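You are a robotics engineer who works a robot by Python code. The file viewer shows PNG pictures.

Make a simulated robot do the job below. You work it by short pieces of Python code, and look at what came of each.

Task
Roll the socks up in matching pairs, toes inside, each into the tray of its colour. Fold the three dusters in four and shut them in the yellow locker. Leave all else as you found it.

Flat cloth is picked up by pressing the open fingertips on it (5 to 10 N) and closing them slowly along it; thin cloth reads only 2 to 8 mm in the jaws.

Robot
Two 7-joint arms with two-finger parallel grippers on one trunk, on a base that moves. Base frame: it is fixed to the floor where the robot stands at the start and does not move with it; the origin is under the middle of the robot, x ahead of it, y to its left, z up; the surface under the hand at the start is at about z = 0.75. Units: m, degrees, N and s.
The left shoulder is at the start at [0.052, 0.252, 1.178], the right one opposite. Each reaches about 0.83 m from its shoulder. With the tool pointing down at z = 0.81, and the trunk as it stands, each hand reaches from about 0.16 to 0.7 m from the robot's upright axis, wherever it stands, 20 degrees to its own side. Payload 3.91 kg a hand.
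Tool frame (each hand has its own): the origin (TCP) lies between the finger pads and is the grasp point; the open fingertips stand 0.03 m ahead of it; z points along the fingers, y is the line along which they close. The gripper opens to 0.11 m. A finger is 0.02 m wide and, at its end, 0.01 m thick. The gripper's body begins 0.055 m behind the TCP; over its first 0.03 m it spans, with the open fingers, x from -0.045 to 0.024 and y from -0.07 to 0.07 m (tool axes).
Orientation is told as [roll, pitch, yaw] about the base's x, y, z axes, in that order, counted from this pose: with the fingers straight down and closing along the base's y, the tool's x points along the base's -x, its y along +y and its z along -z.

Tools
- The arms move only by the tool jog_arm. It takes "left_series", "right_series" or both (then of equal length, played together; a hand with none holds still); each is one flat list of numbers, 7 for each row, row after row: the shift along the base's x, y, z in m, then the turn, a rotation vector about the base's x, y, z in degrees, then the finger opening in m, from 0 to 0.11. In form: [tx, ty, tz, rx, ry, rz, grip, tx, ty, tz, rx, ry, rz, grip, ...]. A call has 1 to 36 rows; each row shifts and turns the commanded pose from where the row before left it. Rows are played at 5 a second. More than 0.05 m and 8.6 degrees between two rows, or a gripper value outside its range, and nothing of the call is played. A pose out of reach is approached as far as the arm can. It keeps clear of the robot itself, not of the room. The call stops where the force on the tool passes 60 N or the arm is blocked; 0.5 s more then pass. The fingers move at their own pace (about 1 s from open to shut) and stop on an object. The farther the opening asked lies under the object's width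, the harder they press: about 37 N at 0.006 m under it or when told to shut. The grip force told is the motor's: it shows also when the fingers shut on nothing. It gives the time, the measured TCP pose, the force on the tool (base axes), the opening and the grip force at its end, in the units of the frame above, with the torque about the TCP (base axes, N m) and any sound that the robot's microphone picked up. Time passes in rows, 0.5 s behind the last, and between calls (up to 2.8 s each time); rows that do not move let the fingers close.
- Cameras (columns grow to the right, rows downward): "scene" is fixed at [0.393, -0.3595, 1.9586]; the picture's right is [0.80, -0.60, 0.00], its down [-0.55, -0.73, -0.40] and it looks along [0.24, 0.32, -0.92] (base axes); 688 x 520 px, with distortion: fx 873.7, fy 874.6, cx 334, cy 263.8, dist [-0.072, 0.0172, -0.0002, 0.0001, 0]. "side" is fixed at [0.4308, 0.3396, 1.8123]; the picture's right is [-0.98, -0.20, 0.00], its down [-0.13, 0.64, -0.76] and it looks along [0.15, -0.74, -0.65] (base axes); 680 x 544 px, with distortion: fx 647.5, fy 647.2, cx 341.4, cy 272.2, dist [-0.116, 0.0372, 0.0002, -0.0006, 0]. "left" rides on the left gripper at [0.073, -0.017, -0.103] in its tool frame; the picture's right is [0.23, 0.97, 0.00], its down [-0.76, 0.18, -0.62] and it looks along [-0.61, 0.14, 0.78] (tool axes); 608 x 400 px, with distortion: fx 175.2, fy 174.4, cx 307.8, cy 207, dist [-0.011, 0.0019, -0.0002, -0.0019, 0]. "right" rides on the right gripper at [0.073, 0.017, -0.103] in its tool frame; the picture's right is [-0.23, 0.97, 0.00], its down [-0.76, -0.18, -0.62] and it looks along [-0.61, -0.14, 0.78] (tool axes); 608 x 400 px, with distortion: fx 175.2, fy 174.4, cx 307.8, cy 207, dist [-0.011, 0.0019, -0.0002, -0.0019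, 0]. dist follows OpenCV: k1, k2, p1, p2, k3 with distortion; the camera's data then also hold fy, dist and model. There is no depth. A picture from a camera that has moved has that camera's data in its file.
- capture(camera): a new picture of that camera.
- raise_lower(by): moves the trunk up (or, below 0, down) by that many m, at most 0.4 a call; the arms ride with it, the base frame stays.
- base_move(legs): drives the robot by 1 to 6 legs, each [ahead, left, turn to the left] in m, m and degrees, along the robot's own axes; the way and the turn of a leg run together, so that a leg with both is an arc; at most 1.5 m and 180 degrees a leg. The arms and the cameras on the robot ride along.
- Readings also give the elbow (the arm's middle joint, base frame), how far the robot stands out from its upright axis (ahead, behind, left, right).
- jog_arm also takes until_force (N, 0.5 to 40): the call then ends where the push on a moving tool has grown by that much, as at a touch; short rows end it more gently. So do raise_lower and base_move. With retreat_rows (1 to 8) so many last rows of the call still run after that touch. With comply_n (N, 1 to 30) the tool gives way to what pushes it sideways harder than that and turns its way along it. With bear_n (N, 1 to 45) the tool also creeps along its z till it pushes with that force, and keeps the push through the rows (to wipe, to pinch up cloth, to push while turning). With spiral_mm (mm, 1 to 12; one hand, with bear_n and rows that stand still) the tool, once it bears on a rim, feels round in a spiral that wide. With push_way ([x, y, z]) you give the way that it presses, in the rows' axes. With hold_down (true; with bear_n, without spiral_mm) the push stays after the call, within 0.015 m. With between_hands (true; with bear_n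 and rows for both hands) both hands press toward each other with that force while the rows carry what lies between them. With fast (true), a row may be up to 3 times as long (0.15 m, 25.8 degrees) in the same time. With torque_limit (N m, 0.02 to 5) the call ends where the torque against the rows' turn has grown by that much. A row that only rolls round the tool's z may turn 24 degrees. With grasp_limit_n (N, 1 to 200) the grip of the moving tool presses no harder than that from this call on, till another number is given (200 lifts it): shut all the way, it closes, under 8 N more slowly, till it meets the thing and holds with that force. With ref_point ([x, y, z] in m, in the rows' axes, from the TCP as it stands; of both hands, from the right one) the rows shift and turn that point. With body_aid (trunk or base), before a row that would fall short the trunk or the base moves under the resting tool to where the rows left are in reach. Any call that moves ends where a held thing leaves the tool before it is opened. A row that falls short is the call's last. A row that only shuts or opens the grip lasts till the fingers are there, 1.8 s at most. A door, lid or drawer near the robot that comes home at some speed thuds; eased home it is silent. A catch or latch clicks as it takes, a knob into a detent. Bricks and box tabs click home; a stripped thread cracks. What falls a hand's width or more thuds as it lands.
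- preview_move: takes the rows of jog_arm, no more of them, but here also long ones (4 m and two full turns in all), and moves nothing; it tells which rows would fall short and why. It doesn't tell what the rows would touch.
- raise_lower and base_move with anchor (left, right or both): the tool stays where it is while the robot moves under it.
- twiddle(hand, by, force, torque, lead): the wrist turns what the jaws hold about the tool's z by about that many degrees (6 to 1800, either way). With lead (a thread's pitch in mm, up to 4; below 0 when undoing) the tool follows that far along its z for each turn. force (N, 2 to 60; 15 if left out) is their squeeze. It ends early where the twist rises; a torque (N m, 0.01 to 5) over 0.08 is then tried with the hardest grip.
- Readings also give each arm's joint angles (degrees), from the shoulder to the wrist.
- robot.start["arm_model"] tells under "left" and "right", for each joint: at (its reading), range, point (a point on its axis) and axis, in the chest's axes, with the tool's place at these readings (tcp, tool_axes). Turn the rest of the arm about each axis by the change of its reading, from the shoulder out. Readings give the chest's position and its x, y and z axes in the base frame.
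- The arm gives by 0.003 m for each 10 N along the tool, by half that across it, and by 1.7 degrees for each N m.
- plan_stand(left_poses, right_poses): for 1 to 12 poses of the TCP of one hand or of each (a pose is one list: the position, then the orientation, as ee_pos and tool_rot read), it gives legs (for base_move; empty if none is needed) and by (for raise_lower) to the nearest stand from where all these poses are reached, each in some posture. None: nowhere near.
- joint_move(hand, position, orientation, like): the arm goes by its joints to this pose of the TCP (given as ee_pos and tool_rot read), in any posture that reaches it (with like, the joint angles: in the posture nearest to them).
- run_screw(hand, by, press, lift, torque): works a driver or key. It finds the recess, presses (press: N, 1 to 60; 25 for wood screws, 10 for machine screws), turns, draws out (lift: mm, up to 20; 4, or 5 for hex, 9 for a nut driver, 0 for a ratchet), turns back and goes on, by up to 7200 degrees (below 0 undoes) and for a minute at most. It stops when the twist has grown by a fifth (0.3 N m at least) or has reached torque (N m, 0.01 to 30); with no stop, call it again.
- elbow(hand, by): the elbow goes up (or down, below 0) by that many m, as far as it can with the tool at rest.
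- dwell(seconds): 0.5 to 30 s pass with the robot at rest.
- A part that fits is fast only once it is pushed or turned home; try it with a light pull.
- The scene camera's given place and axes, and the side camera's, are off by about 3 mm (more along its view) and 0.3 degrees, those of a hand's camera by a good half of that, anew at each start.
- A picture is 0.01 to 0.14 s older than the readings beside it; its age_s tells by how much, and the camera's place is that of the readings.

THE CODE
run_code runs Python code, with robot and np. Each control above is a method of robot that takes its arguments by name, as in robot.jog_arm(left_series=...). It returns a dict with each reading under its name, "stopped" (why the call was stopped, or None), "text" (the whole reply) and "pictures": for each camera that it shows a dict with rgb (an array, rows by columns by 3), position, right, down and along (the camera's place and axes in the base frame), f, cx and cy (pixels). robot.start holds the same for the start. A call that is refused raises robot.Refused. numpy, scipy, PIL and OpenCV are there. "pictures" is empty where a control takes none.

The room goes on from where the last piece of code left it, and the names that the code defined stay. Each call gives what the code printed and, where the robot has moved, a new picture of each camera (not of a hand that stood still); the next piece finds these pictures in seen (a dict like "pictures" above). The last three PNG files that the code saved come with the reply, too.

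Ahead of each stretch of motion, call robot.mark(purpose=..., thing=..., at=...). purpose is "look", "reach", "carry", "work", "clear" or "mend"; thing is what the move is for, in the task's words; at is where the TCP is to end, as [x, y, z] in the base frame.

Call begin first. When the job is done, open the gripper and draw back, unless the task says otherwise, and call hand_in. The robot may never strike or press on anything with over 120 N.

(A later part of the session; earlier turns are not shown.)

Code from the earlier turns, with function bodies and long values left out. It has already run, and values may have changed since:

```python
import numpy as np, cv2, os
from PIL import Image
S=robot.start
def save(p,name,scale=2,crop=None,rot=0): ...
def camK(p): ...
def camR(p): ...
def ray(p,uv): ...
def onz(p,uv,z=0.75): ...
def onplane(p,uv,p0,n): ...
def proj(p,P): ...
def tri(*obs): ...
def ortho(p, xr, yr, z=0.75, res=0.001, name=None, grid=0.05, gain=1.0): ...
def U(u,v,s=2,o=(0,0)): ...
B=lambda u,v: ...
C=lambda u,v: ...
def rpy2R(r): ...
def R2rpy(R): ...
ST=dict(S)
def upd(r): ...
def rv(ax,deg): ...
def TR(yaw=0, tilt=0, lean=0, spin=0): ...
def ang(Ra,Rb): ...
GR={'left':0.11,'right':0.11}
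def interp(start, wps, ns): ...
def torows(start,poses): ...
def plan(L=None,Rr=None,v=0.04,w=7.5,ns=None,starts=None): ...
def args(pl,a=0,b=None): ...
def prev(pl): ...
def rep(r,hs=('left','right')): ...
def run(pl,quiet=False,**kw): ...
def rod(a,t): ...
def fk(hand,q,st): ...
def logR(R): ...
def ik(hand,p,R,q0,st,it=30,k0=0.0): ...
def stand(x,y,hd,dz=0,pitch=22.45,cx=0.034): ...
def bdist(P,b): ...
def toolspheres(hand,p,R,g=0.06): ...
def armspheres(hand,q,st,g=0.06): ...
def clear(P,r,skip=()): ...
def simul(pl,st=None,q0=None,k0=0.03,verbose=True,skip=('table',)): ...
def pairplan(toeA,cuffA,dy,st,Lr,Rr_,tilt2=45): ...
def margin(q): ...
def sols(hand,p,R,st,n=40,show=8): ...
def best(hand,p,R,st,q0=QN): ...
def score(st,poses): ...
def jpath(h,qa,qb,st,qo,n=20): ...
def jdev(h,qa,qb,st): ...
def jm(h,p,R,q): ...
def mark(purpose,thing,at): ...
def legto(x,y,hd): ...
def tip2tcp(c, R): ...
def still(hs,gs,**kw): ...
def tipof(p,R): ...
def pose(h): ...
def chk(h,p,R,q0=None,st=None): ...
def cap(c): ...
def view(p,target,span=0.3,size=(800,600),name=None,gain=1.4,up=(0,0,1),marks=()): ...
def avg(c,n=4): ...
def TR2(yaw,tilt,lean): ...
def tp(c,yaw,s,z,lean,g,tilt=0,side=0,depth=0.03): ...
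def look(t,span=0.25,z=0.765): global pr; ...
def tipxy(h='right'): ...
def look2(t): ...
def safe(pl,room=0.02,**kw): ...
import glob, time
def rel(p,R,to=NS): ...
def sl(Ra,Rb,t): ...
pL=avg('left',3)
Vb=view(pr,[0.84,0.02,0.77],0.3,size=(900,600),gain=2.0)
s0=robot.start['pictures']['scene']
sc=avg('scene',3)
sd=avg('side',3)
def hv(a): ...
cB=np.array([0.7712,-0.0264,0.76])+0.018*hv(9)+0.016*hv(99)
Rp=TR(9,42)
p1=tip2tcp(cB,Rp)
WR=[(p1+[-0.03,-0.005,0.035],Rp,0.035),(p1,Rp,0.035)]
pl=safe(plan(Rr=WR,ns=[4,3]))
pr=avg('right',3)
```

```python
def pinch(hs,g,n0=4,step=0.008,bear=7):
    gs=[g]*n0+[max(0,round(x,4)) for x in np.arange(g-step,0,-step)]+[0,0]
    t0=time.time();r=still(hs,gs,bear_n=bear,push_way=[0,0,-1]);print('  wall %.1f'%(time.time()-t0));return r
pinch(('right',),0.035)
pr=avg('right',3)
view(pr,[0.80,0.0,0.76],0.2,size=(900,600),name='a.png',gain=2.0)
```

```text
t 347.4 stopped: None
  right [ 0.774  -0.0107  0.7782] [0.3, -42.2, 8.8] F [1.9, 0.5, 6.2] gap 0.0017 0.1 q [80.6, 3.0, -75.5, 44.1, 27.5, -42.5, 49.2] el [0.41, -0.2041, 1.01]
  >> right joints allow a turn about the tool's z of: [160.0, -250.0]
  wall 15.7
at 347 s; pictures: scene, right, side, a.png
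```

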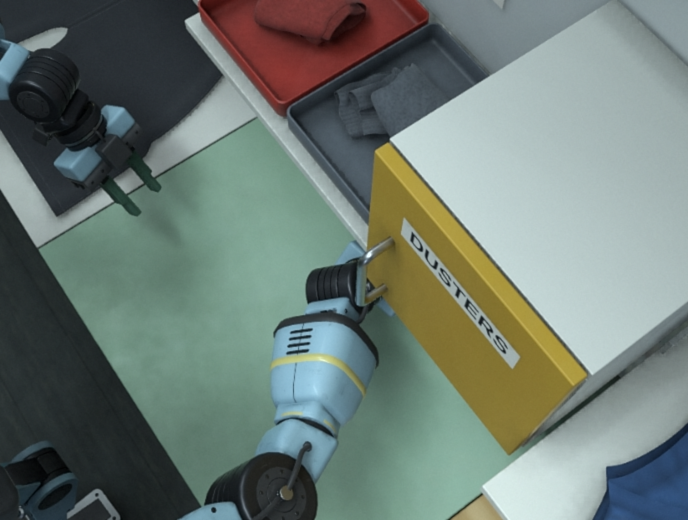

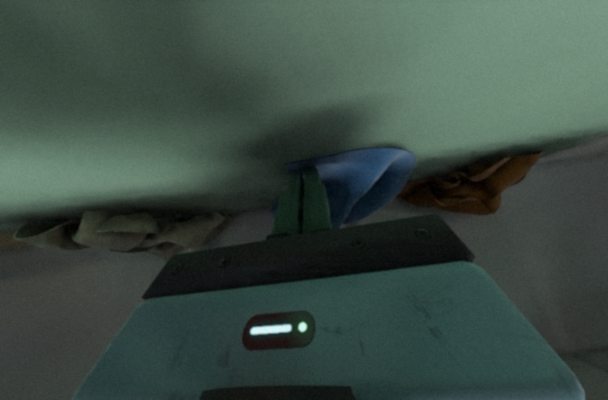

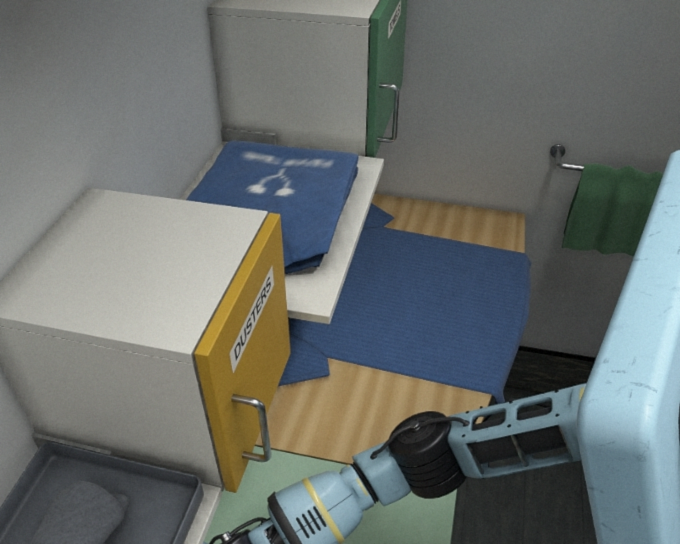

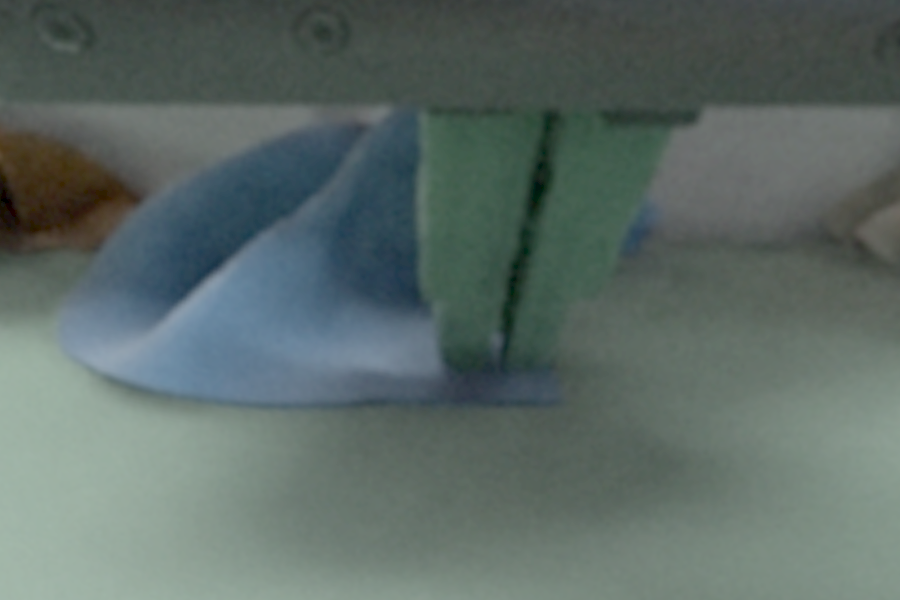

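```python
print(S['text'][:1500])
r=robot.capture(camera='right'); print(r['text'][:900])
```

```text
time: 0.0
left_ee_pos: [0.427, 0.0774, 1.3199]
left_tool_rot: [-0.1, 0.0, 0.3]
left_contact_force: [0.0, 0.0, 0.0]
left_ft_torque: [0.0, 0.0, 0.0]
left_finger_gap: 0.11
left_finger_force: 0.0
left_joint angles: [157.7, 18.7, -95.7, 79.7, -48.7, 105.8, -114.9]
left_elbow: [0.283, 0.3309, 1.407]
right_ee_pos: [0.3734, -0.3471, 1.2897]
right_tool_rot: [0.6, -0.1, -0.1]
right_contact_force: [0.0, 0.0, 0.0]
right_ft_torque: [0.0, 0.0, 0.0]
right_finger_gap: 0.11
right_finger_force: 0.0
right_joint angles: [10.4, 128.0, 42.0, 101.7, 133.4, -102.8, 35.6]
right_elbow: [0.12, -0.502, 1.389]
trunk travel left (down, up): [-0.437, 0.077]
robot x, y, heading: [0.0001, 0.0012, -0.2]
stands out: [0.48, 0.28, 0.4, 0.58]
chest position: [0.0339, -0.0001, 1.1856]
chest axes: [[0.9242, 0.0, -0.3819], [0.0, 1.0, 0.0], [0.3819, 0.0, 0.9242]]
taken
at 347 s; pictures: none, as the robot has not moved
```

```python
print(ST['text'][-900:] if 'text' in ST else '')
r=upd(robot.dwell(seconds=0.5)); rep(r,('right',))
pr=avg('right',4)
view(pr,[0.79,-0.008,0.755],0.08,size=(900,600),name='a.png',gain=2.2)
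```

```text
time: 0.0
left_ee_pos: [0.427, 0.0774, 1.3199]
left_tool_rot: [-0.1, 0.0, 0.3]
left_contact_force: [0.0, 0.0, 0.0]
left_ft_torque: [0.0, 0.0, 0.0]
left_finger_gap: 0.11
left_finger_force: 0.0
left_joint angles: [157.7, 18.7, -95.7, 79.7, -48.7, 105.8, -114.9]
left_elbow: [0.283, 0.3309, 1.407]
right_ee_pos: [0.3734, -0.3471, 1.2897]
right_tool_rot: [0.6, -0.1, -0.1]
right_contact_force: [0.0, 0.0, 0.0]
right_ft_torque: [0.0, 0.0, 0.0]
right_finger_gap: 0.11
right_finger_force: 0.0
right_joint angles: [10.4, 128.0, 42.0, 101.7, 133.4, -102.8, 35.6]
right_elbow: [0.12, -0.502, 1.389]
trunk travel left (down, up): [-0.437, 0.077]
robot x, y, heading: [0.0001, 0.0012, -0.2]
stands out: [0.48, 0.28, 0.4, 0.58]
chest position: [0.0339, -0.0001, 1.1856]
chest axes: [[0.9242, 0.0, -0.3819], [0.0, 1.0, 0.0], [0.3819, 0.0, 0.9242]]
t 347.9 stopped: None
  right [ 0.774  -0.0107  0.7782] [0.3, -42.2, 8.8] F [1.9, 0.6, 6.2] gap 0.0017 0.1 q [80.6, 3.0, -75.5, 44.1, 27.5, -42.5, 49.2] el [0.41, -0.2041, 1.01]
at 348 s; pictures: scene, side, a.png
```

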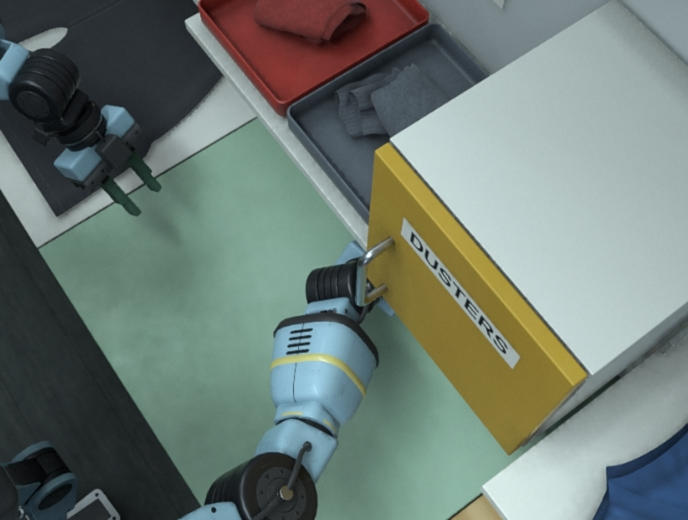

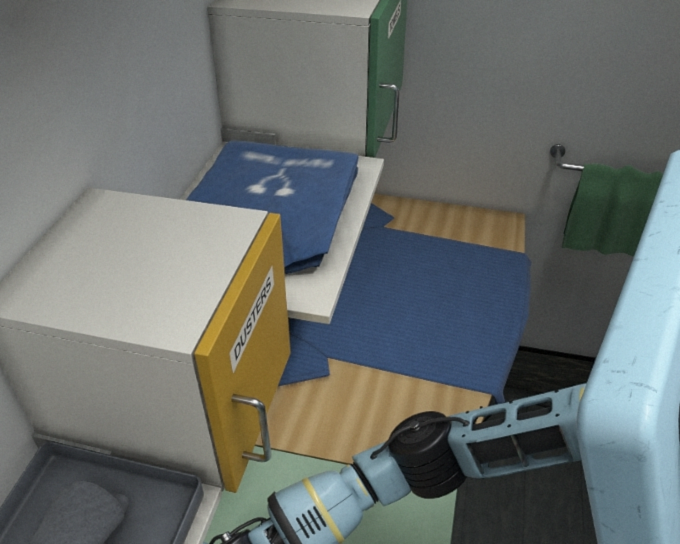

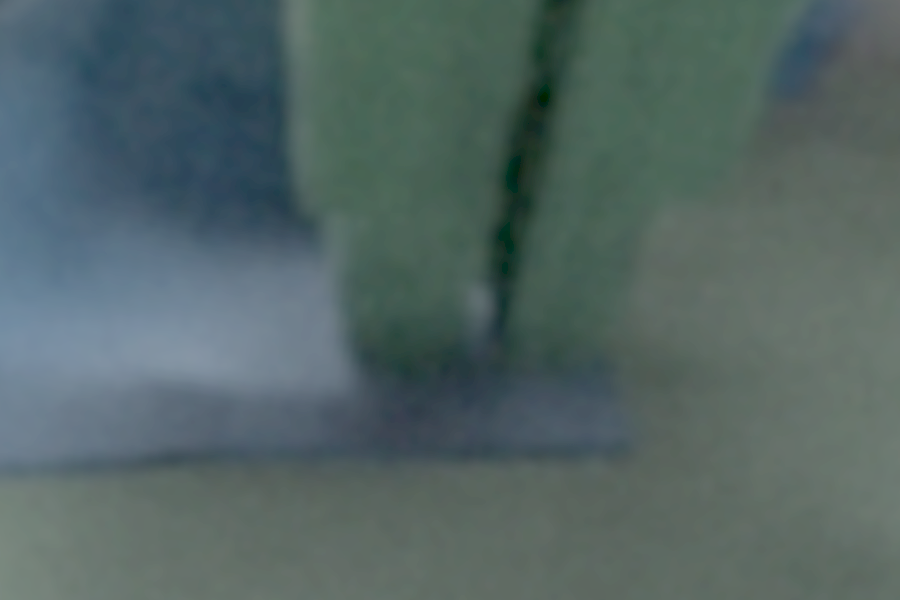

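```python
r=still(('right',),[0,0,0]); print(r['text'][:700])
pr=avg('right',4)
view(pr,[0.79,-0.008,0.755],0.08,size=(900,600),name='a.png',gain=2.2)
```

```text
t 348.6 stopped: None
  right [ 0.774  -0.0107  0.7782] [0.3, -42.2, 8.8] F [2.0, 0.3, 6.2] gap 0.0017 0.1 q [80.6, 3.0, -75.5, 44.1, 27.5, -42.5, 49.2] el [0.41, -0.2041, 1.01]
  >> right joints allow a turn about the tool's z of: [160.0, -250.0]
time: 348.6
left_ee_pos: [0.5203, 0.269, 0.9008]
left_tool_rot: [0.0, -32.3, -70.2]
left_contact_force: [-0.5, -0.6, -0.2]
left_mean force: [-0.67, -0.66, -0.16]
left_ft_torque: [0.06, -0.06, 0.06]
left_finger_gap: 0.035
left_finger_force: 0.0
left_joint angles: [95.3, 66.1, -91.1, 116.0, 89.7, -48.1, -25.1]
left_elbow: [0.277, 0.5802, 1.131]
right_ee_pos: [0.774, -0.0107, 0.7782]
right_tool_rot: [0.3, -42.2, 8.8]
right_contact_force: [2.0, 0.3, 6.2]
right_mean force: [1.88, 0.41, 6.3]
right_ft_torque: [-0.02, 0.12, 0.0]
right_finger_gap: 0.0017
right_finger_force: 0.1
right_joint angles: [80.6, 3.0, -75.5, 44.1, 27.5, -42.5, 49.2]
right_elbow: [0.41, -0.2041, 1.01]
right joints allow a turn
at 349 s; pictures: scene, side, a.png
```

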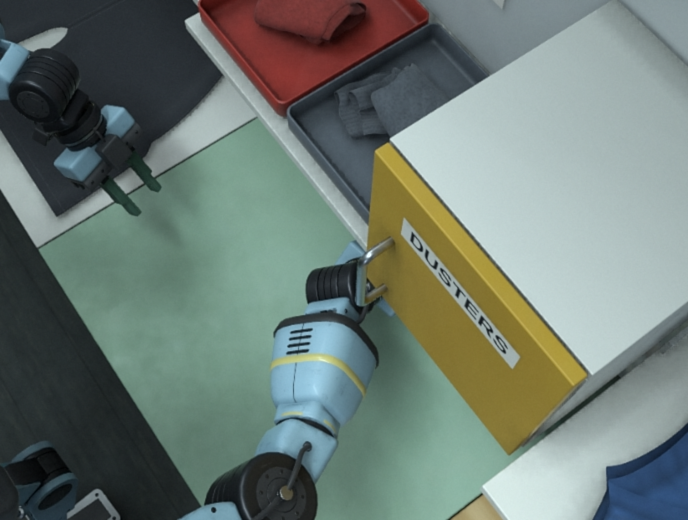

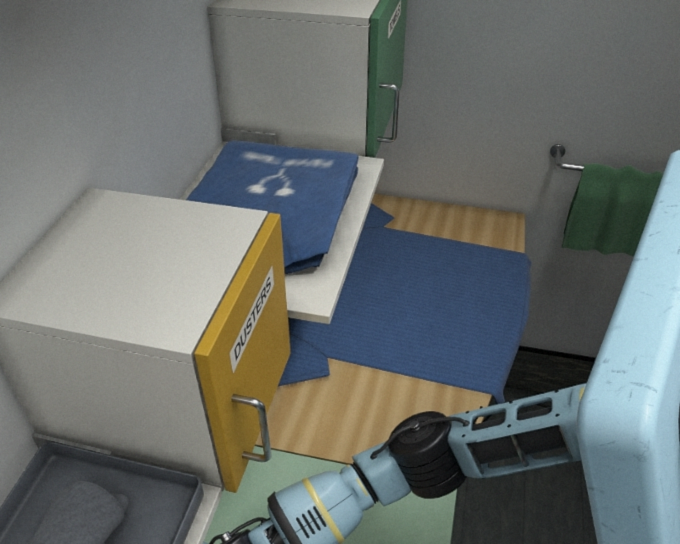

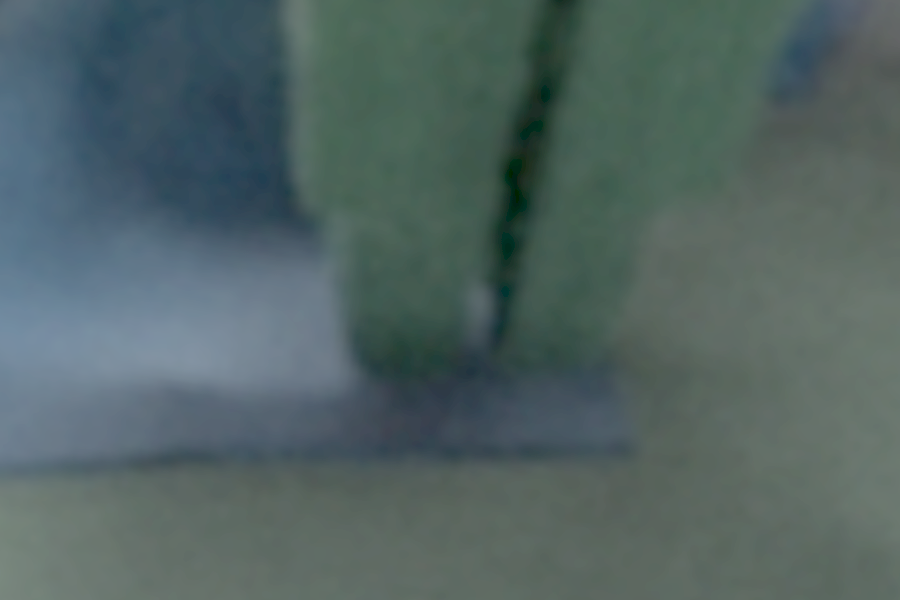

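```python
p,R=pose('right')
mark('carry','blue duster',p+[-0.02,0,0.02])
run(plan(Rr=[(p+[-0.02,0,0.02],R,0)],ns=[2]))
pr=avg('right',3)
view(pr,[0.78,0.0,0.77],0.2,size=(900,600),name='a.png',gain=2.0)
```

```text
t 349.6 stopped: None
  right [ 0.7537 -0.0106  0.7947] [0.1, -42.0, 8.8] F [0.8, 0.0, 0.9] gap 0.0 28.9 q [79.6, 8.1, -75.2, 56.9, 24.7, -49.8, 53.4] el [0.4059, -0.234, 1.0049]
  >> right joints allow a turn about the tool's z of: [160.0, -270.0]
  wall 2.3
at 350 s; pictures: scene, right, side, a.png
```

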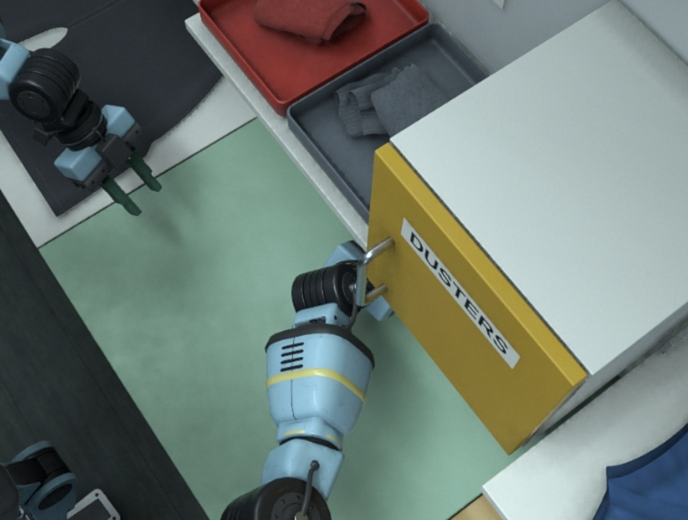

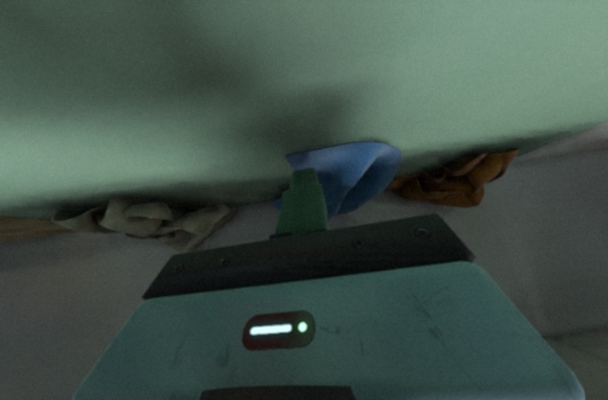

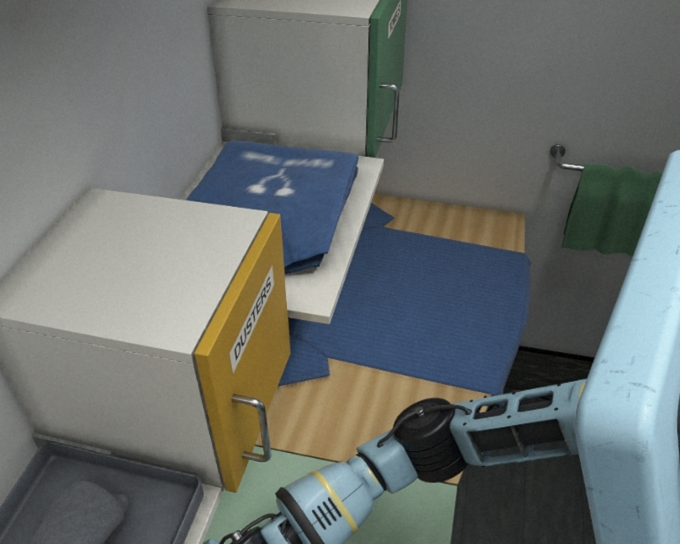

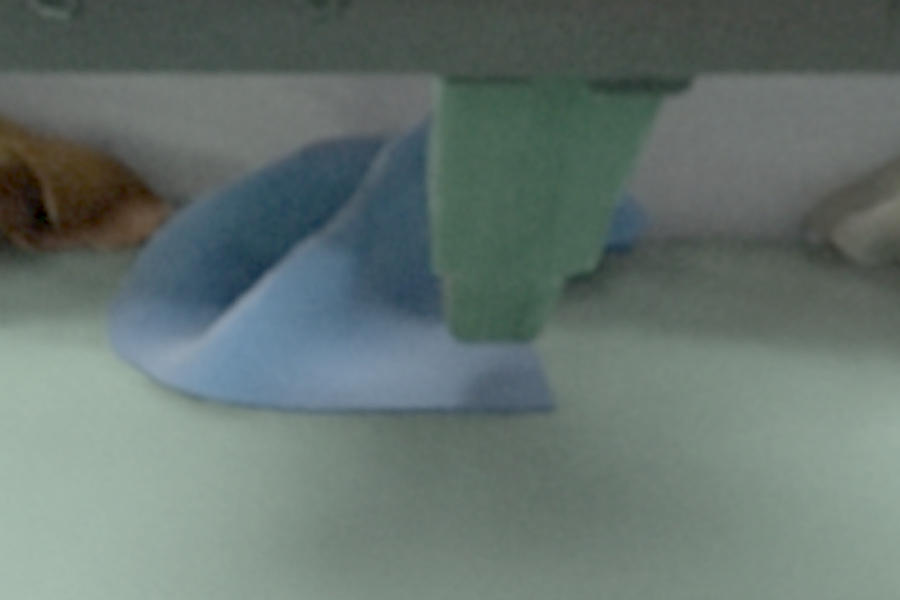

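```python
def pinch(hs,g,n0=3,step=0.008,bear=7):
    gs=[g]*n0+[round(x,4) for x in np.arange(g-step,0.0055,-step)]+[0,0]
    t0=time.time();r=still(hs,gs,bear_n=bear,push_way=[0,0,-1]);print('  wall %.1f'%(time.time()-t0));return r
Vb=view(pr,[0.78,0.0,0.77],0.2,size=(900,600),gain=2.0)
c=onz(Vb,(554,409),0.752);print(c,onz(Vb,(300,411),0.752))
cB=np.array([c[0],c[1],0.757])+0.016*hv(9)+0.039*hv(99)
p1=tip2tcp(cB,Rp);p,R=pose('right')
mark('mend','blue duster',p1)
run(plan(Rr=[((p+p1)/2+[0,0,0.004],Rp,0.054),(p1,Rp,0.054)],ns=[2,2]))
pinch(('right',),0.054)
pr=avg('right',3)
view(pr,[0.78,0.01,0.77],0.2,size=(900,600),name='a.png',gain=2.0)
```

```text
[ 0.76469919 -0.02300065  0.752     ] [0.75936133 0.02936389 0.752     ]
t 350.8 stopped: None
  right [0.7609 0.0164 0.7853] [0.1, -42.0, 8.9] F [1.0, 0.3, 0.8] gap 0.0538 0.1 q [80.0, 1.5, -75.0, 47.2, 24.4, -46.6, 52.2] el [0.408, -0.196, 1.008]
  >> right joints allow a turn about the tool's z of: [150.0, -260.0]
  wall 1.3
t 354.9 stopped: None
  right [0.7608 0.0169 0.7786] [0.2, -42.6, 9.0] F [1.7, 0.0, 5.9] gap 0.0031 36.8 q [79.3, 0.9, -74.8, 45.8, 23.2, -45.0, 52.5] el [0.405, -0.1919, 1.0041]
  >> right joints allow a turn about the tool's z of: [150.0, -260.0]
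  wall 10.3
at 355 s; pictures: scene, right, side, a.png
```

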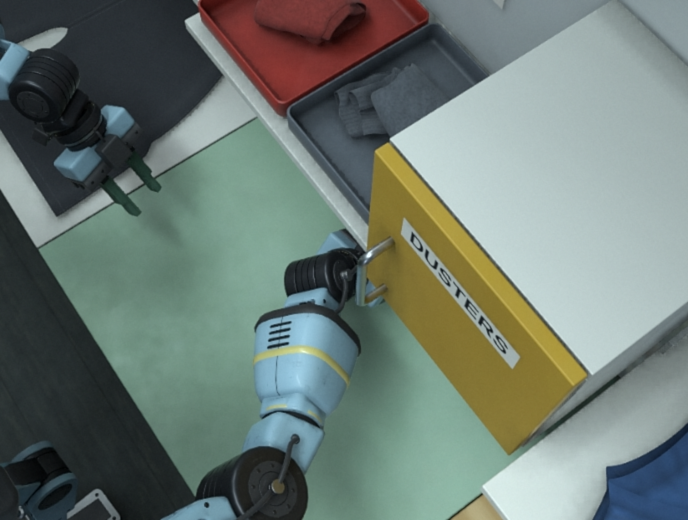

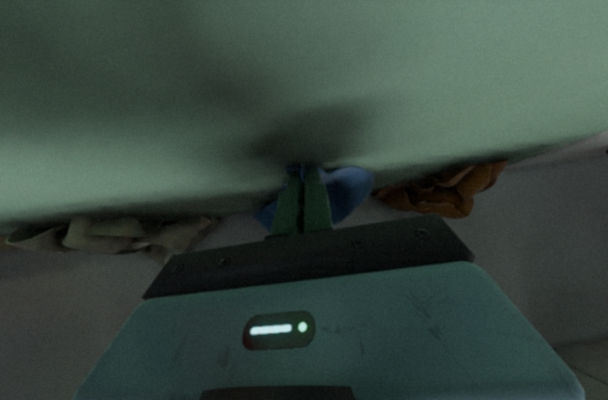

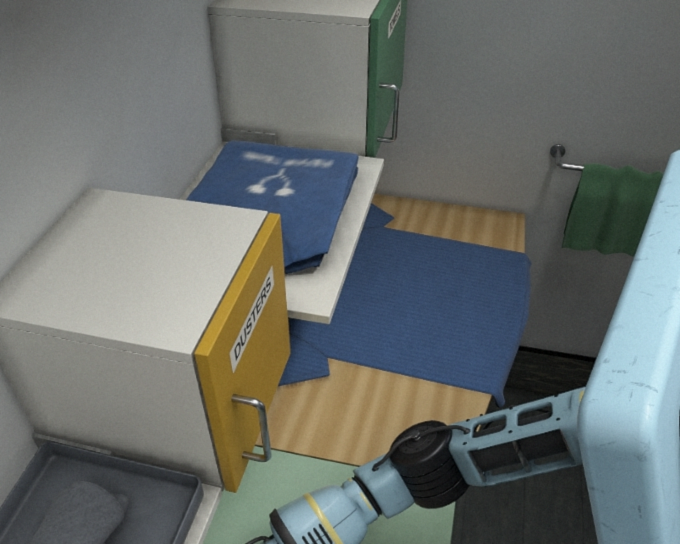

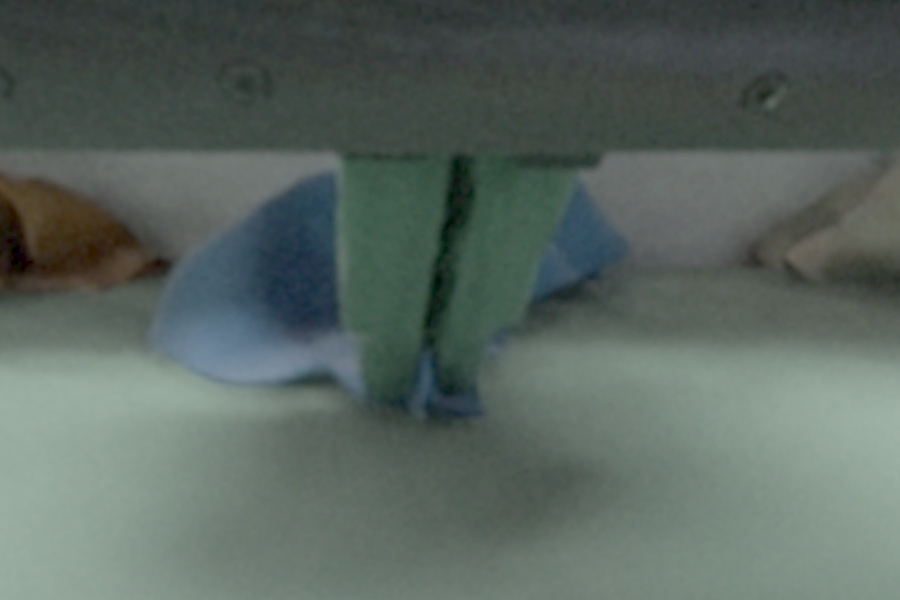

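```python
print(pose('right')[0],GR,ST['right_finger_gap'],ST['right_finger_force'])
def tipw(t,R,g=None): return (np.array(t,float)-0.03*R[:,2],R,g)
WR=[tipw([0.70,0.012,0.79],TR(12,42),0),tipw([0.60,0.0,0.90],TR(22,42),0),tipw([0.545,-0.01,1.02],TR(40,44),0),tipw([0.53,-0.01,1.12],TR(50,48),0)]
pl=plan(Rr=WR,v=0.04); print(pl['ns']); simul(pl)
```

```text
[0.7608   0.0169   0.776948] {'left': 0.035, 'right': 0.0} 0.0031 36.8
[3, 4, 4, 3]
2 right [ 74.  15. -73.  80.  18. -62.  58.] el [ 0.38 -0.27  0.98]
6 right [ 75.  27. -69. 115.  26. -80.  54.] el [ 0.37 -0.34  1.  ]
10 right [ 84.  35. -59. 130.  49. -82.  42.] el [ 0.38 -0.39  1.06]
13 right [ 94.  37. -51. 130.  68. -81.  34.] el [ 0.39 -0.4   1.11]
{'right err': (np.float64(0.0), 13), 'right room': (0.048, 'handle', 8), 'right table': (0.045, 0), 'arms': (0.206, 4)}
at 355 s; pictures: none, as the robot has not moved
```

```python
mark('carry','blue duster',WR[-1][0])
run(pl)
def hang(t,span=0.5):
    global pL,pr,sc,sd
    pL=avg('left',2);pr=avg('right',2);sc=avg('scene',2);sd=avg('side',2)
    VL=view(pL,t,span,size=(600,700),gain=1.8);VS=view(sc,t,span,size=(600,700),gain=1.4);VR=view(pr,t,span,size=(600,700),gain=1.8)
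    Image.fromarray(np.hstack([VL['rgb'],VS['rgb']])).save('a.png')
    return VL,VS,VR
VL,VS,VR=hang([0.53,-0.01,0.95],0.4)
```

```text
t 358.2 stopped: None
  right [ 0.5152 -0.028   1.1382] [-0.2, -47.4, 49.9] F [1.7, -0.2, 1.6] gap 0.0031 37.2 q [97.1, 39.1, -55.1, 130.0, 68.9, -78.2, 35.2] el [0.3901, -0.407, 1.125]
  >> right joints allow a turn about the tool's z of: [160.0, -210.0]
  wall 10.2
at 358 s; pictures: scene, right, side, a.png
```

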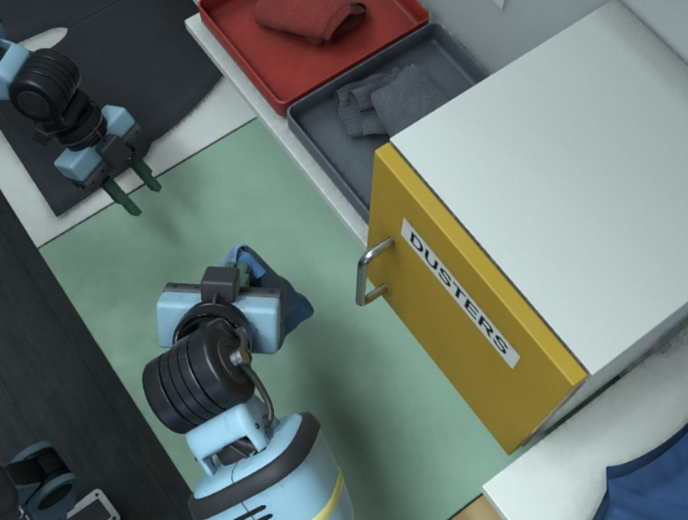

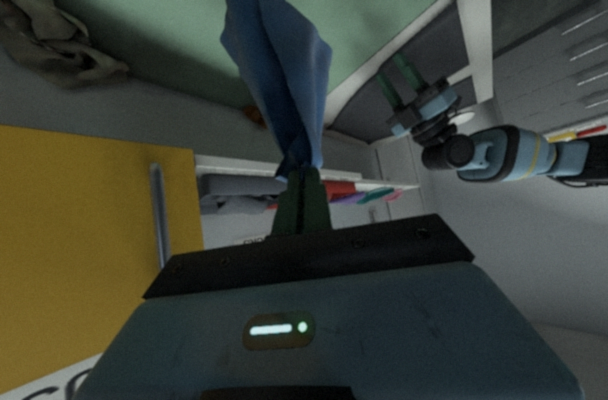

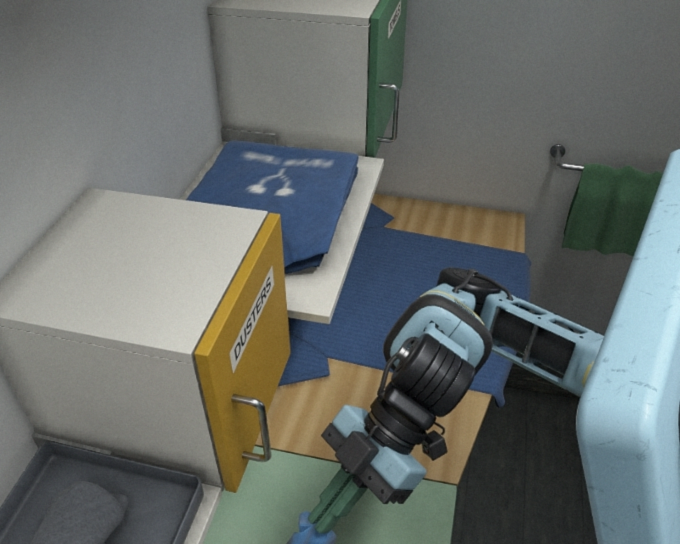

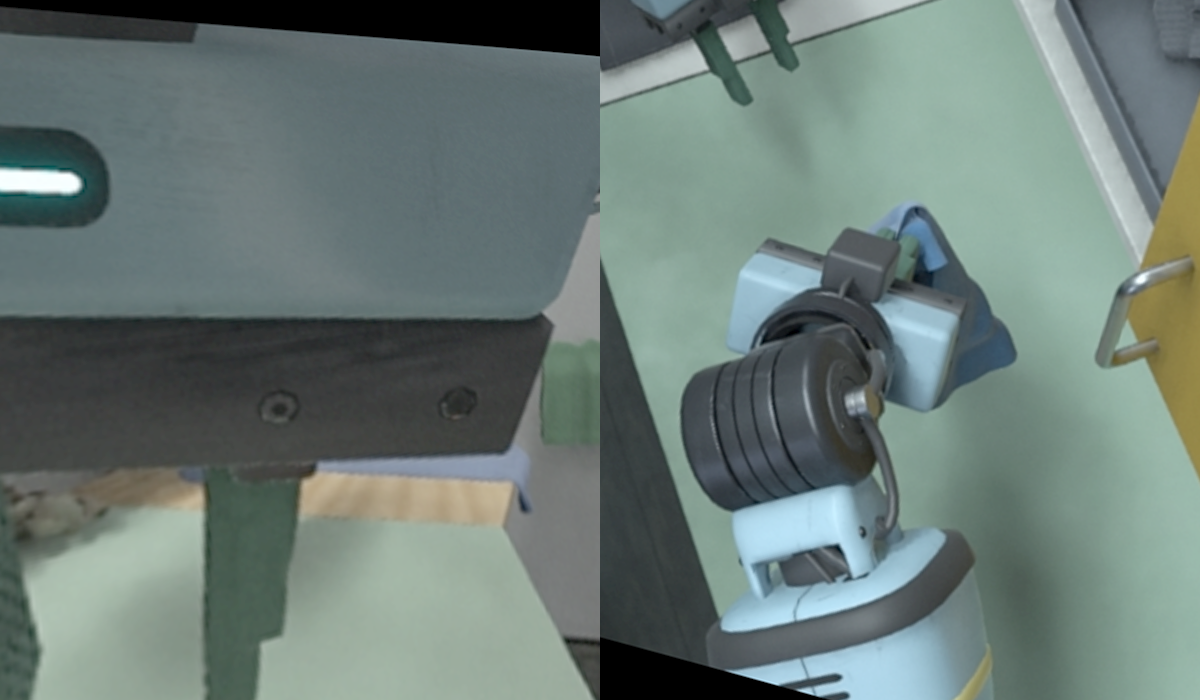

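```python
pr=avg('right',4)
save(pr,'b.png',4,crop=(190,0,370,200))
im=np.array(Image.open('b.png')); Image.fromarray((255*(im/255.)**(1/2.0)).astype(np.uint8)).save('b.png')
VR=view(pr,[0.53,-0.01,1.02],0.25,size=(700,700),gain=2.2,name='a.png')
save(sc,'c.png',5,crop=(190,220,340,360))
print(pr['position'],pL['position'])
```

```text
[ 0.4219 -0.1133  1.1547] [0.465  0.3729 0.9492]
at 361 s; pictures: b.png, a.png, c.png
```

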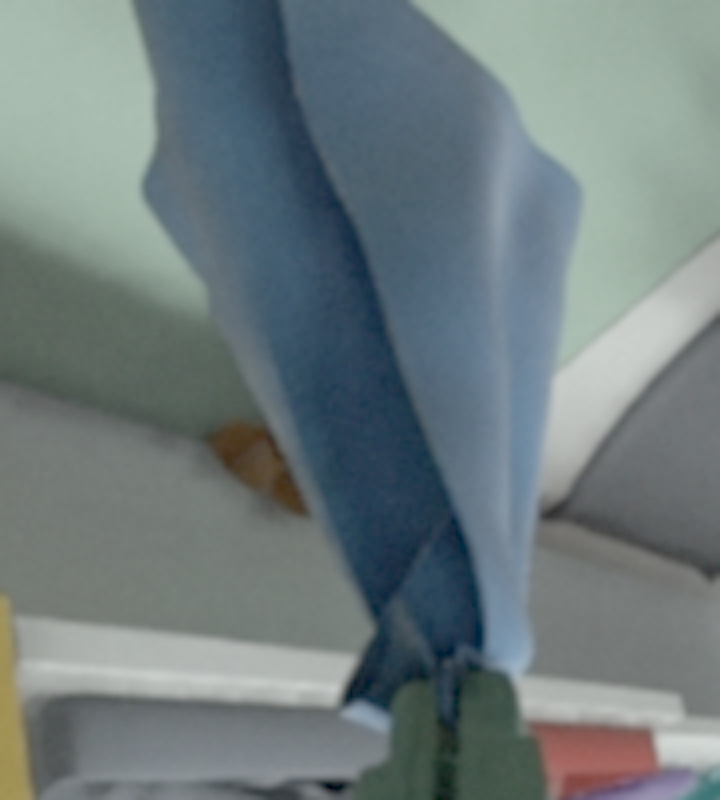

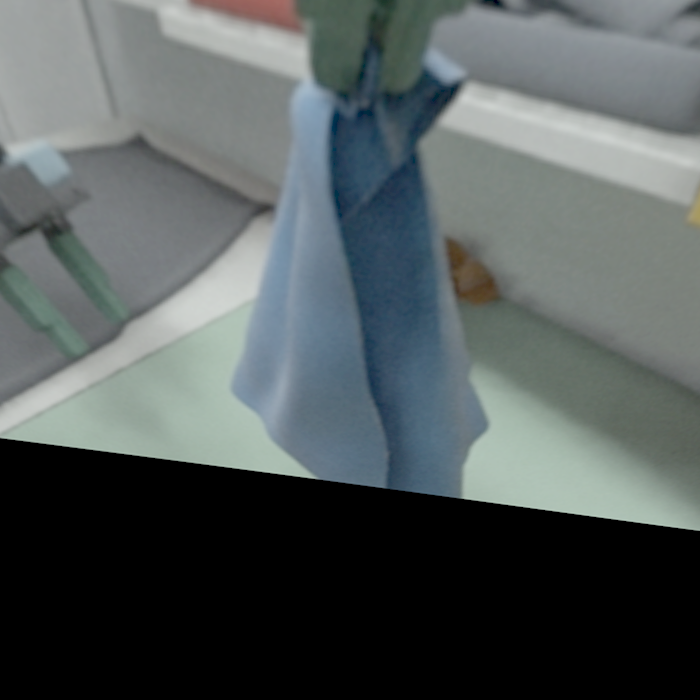

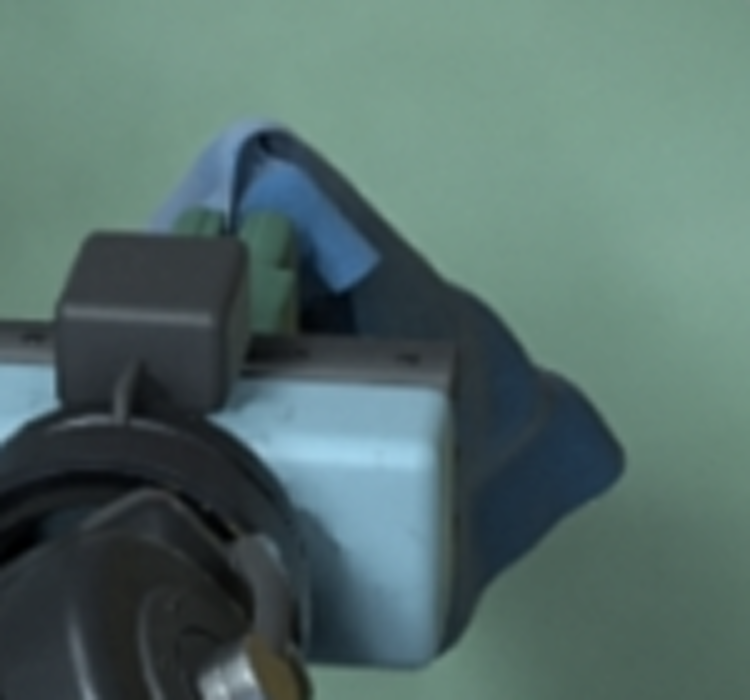

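```python
WR=[tipw([0.525,-0.02,1.125],TR(60,48,0,55),0),tipw([0.52,-0.03,1.13],TR(70,48,0,110),0)]
WL=[(np.array([0.50,0.21,0.915]),TR(-70,58),0.035),(np.array([0.475,0.14,0.93]),TR(-70,80),0.035)]
pl=plan(L=WL,Rr=WR,w=8.3); print(pl['ns']); simul(pl)
```

```text
[8, 8]
7 left [ 74.  68. -77. 121. 100. -25. -40.] el [0.25 0.59 1.09]
7 right [ 99.  45. -57. 127.  81. -70. -34.] el [ 0.37 -0.43  1.14]
15 left [ 45.  56. -53. 122. 115. -17. -66.] el [0.22 0.55 1.  ]
15 right [  98.   46.  -53.  123.   92.  -69. -105.] el [ 0.37 -0.44  1.13]
{'left err': (np.float64(0.0), 15), 'left room': (0.104, 'shelf', 0), 'left table': (0.107, 15), 'right err': (np.float64(0.0), 15), 'right room': (0.049, 'handle', 15), 'right table': (0.316, 0), 'arms': (0.27, 15)}
at 361 s; pictures: none, as the robot has not moved
```

```python
WL=[(w[0],w[1],0.05) for w in WL]
pl=plan(L=WL,Rr=WR,w=8.3)
mark('reach','blue duster, second corner',WL[-1][0])
run(pl)
def hang(t,span=0.4):
    global pL,pr,sc,sd
    pL=avg('left',3);pr=avg('right',3);sc=avg('scene',2);sd=avg('side',2)
    VL=view(pL,t,span,size=(700,700),gain=1.8,name='a.png');VS=view(sc,t,span,size=(700,700),gain=1.6,name='c.png');VR=view(pr,t,span,size=(700,700),gain=2.0,name='b.png')
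    return VL,VS,VR
VL,VS,VR=hang([0.52,-0.02,0.95],0.35)
```

```text
t 364.7 stopped: None
  left [0.4753 0.1395 0.9306] [-0.2, -79.9, -70.0] F [-1.8, -1.8, -0.8] gap 0.0501 0.1 q [52.7, 59.1, -62.1, 122.4, 126.1, -12.5, -74.9] el [0.2321, 0.5599, 1.0181]
  right [ 0.5122 -0.0513  1.1505] [-45.9, 15.0, 173.8] F [1.5, -0.8, 1.4] gap 0.0031 37.1 q [100.0, 46.9, -55.6, 123.3, 92.5, -68.1, -104.9] el [0.365, -0.4421, 1.1417]
  >> left joints allow a turn about the tool's z of: [110.0, -280.0]
  >> right joints allow a turn about the tool's z of: [280.0, -60.0]
  wall 10.6
at 365 s; pictures: scene, right, left, side, a.png, c.png, b.png
```

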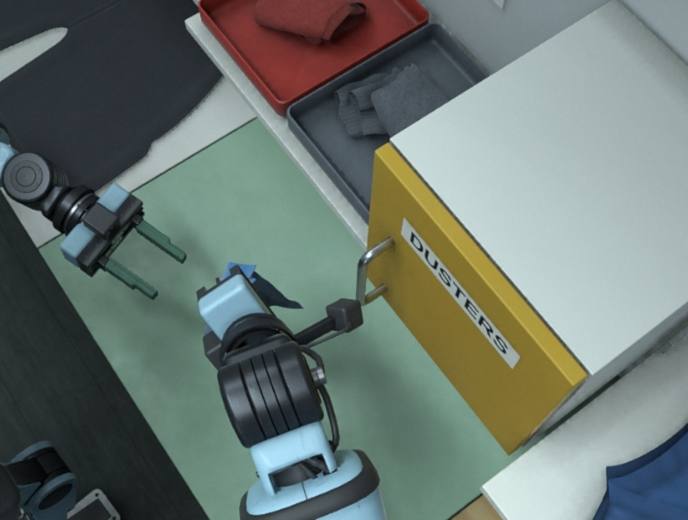

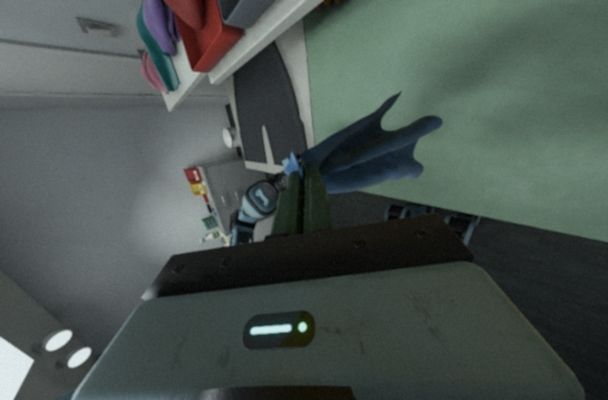

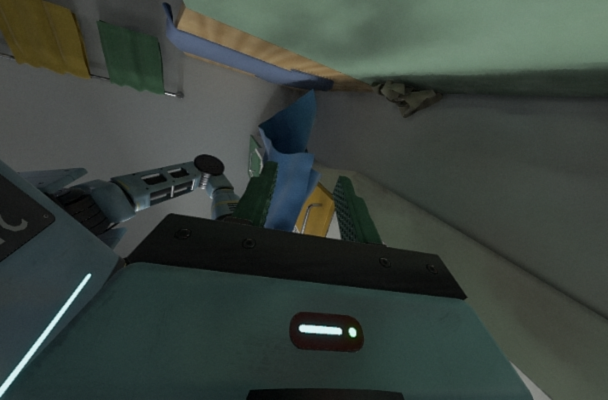

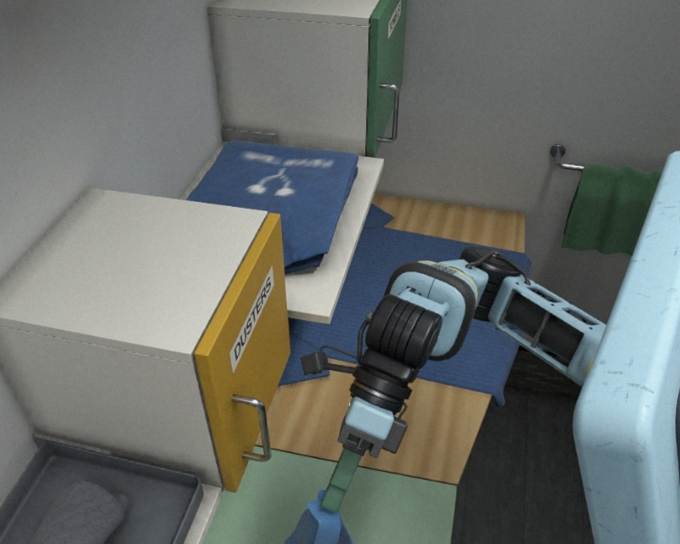

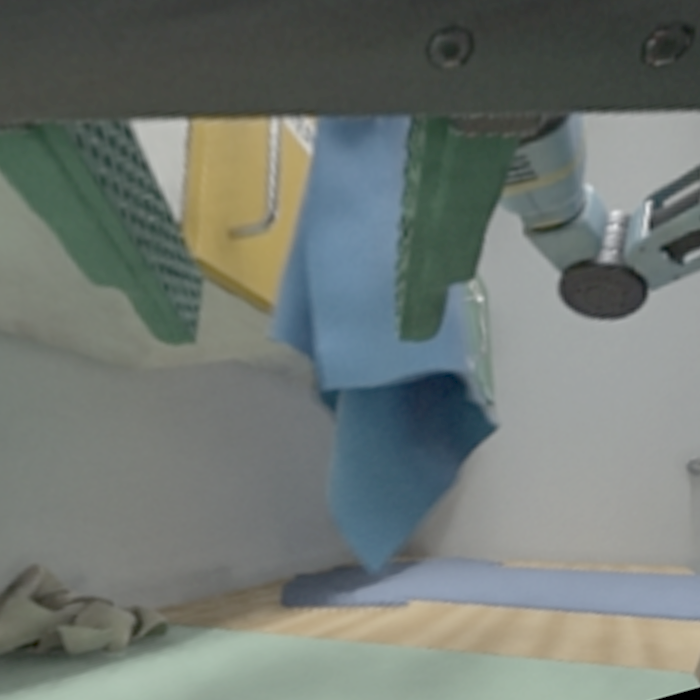

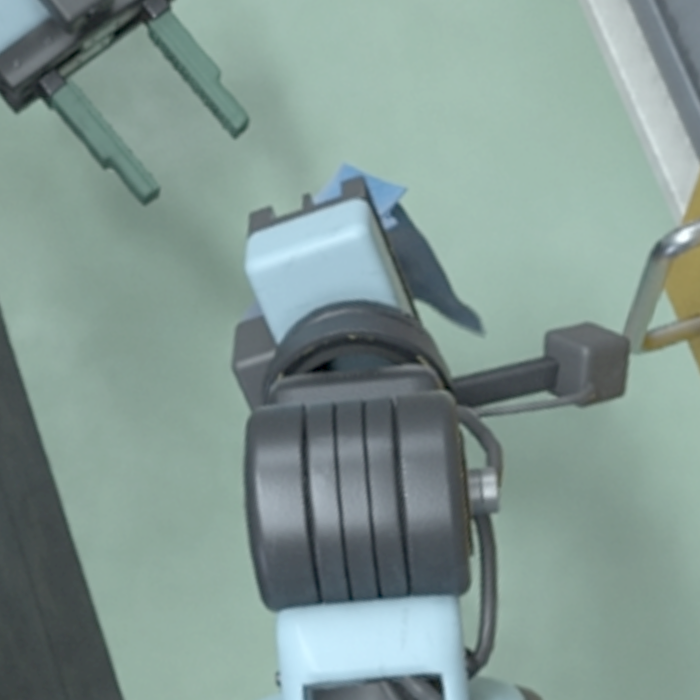

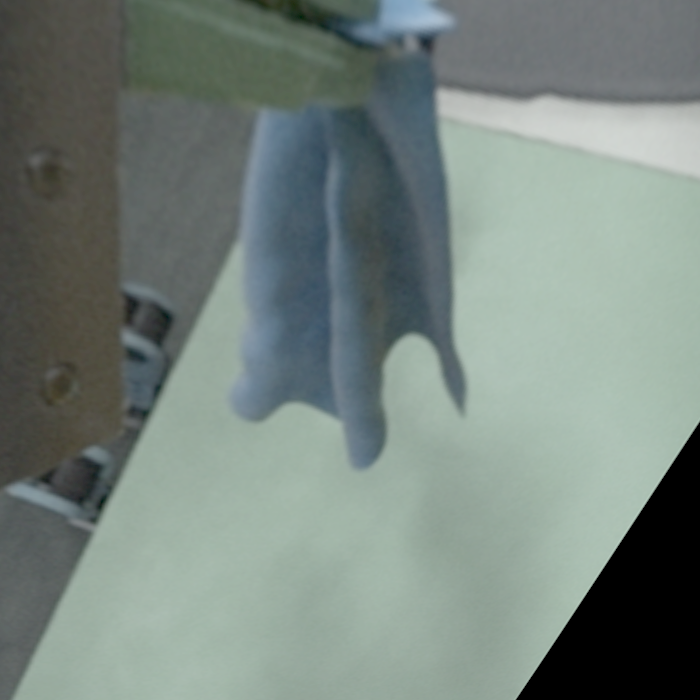

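```python
print(tri((VS,(483,333)),(VR,(465,413))))
print(tri((VL,(275,340)),(VR,(465,413))))
print(tri((VL,(275,340)),(VS,(483,333))))
print('L 497,428 vs R 240,410',tri((VL,(497,428)),(VR,(240,410))))
print('L 375,572 vs R 365,465',tri((VL,(375,572)),(VR,(365,465))))
print('L 325,400 vs R 365,465',tri((VL,(328,402)),(VR,(365,465))))
print('L 325,400 vs R 465,413',tri((VL,(328,402)),(VR,(465,413))))
V2=view(pL,[0.52,-0.02,0.93],0.18,size=(800,800),gain=1.8,name='a.png')
V3=view(sd,[0.53,-0.03,1.08],0.2,size=(700,700),gain=1.8,name='b.png')
```

```text
(array([ 0.5809, -0.0428,  0.9715]), [0.0011, 0.0011])
(array([ 0.5784, -0.0442,  0.9681]), [0.0026, 0.0026])
(array([ 0.579 , -0.0431,  0.9684]), [0.0037, 0.0037])
L 497,428 vs R 240,410 (array([ 0.4611, -0.0548,  0.9106]), [0.0065, 0.0065])
L 375,572 vs R 365,465 (array([ 0.5287, -0.0502,  0.8425]), [0.0101, 0.0101])
L 325,400 vs R 365,465 (array([ 0.5469, -0.0674,  0.9324]), [0.0045, 0.0045])
L 325,400 vs R 465,413 (array([ 0.5638, -0.041 ,  0.9351]), [0.022, 0.022])
at 365 s; pictures: a.png, b.png
```

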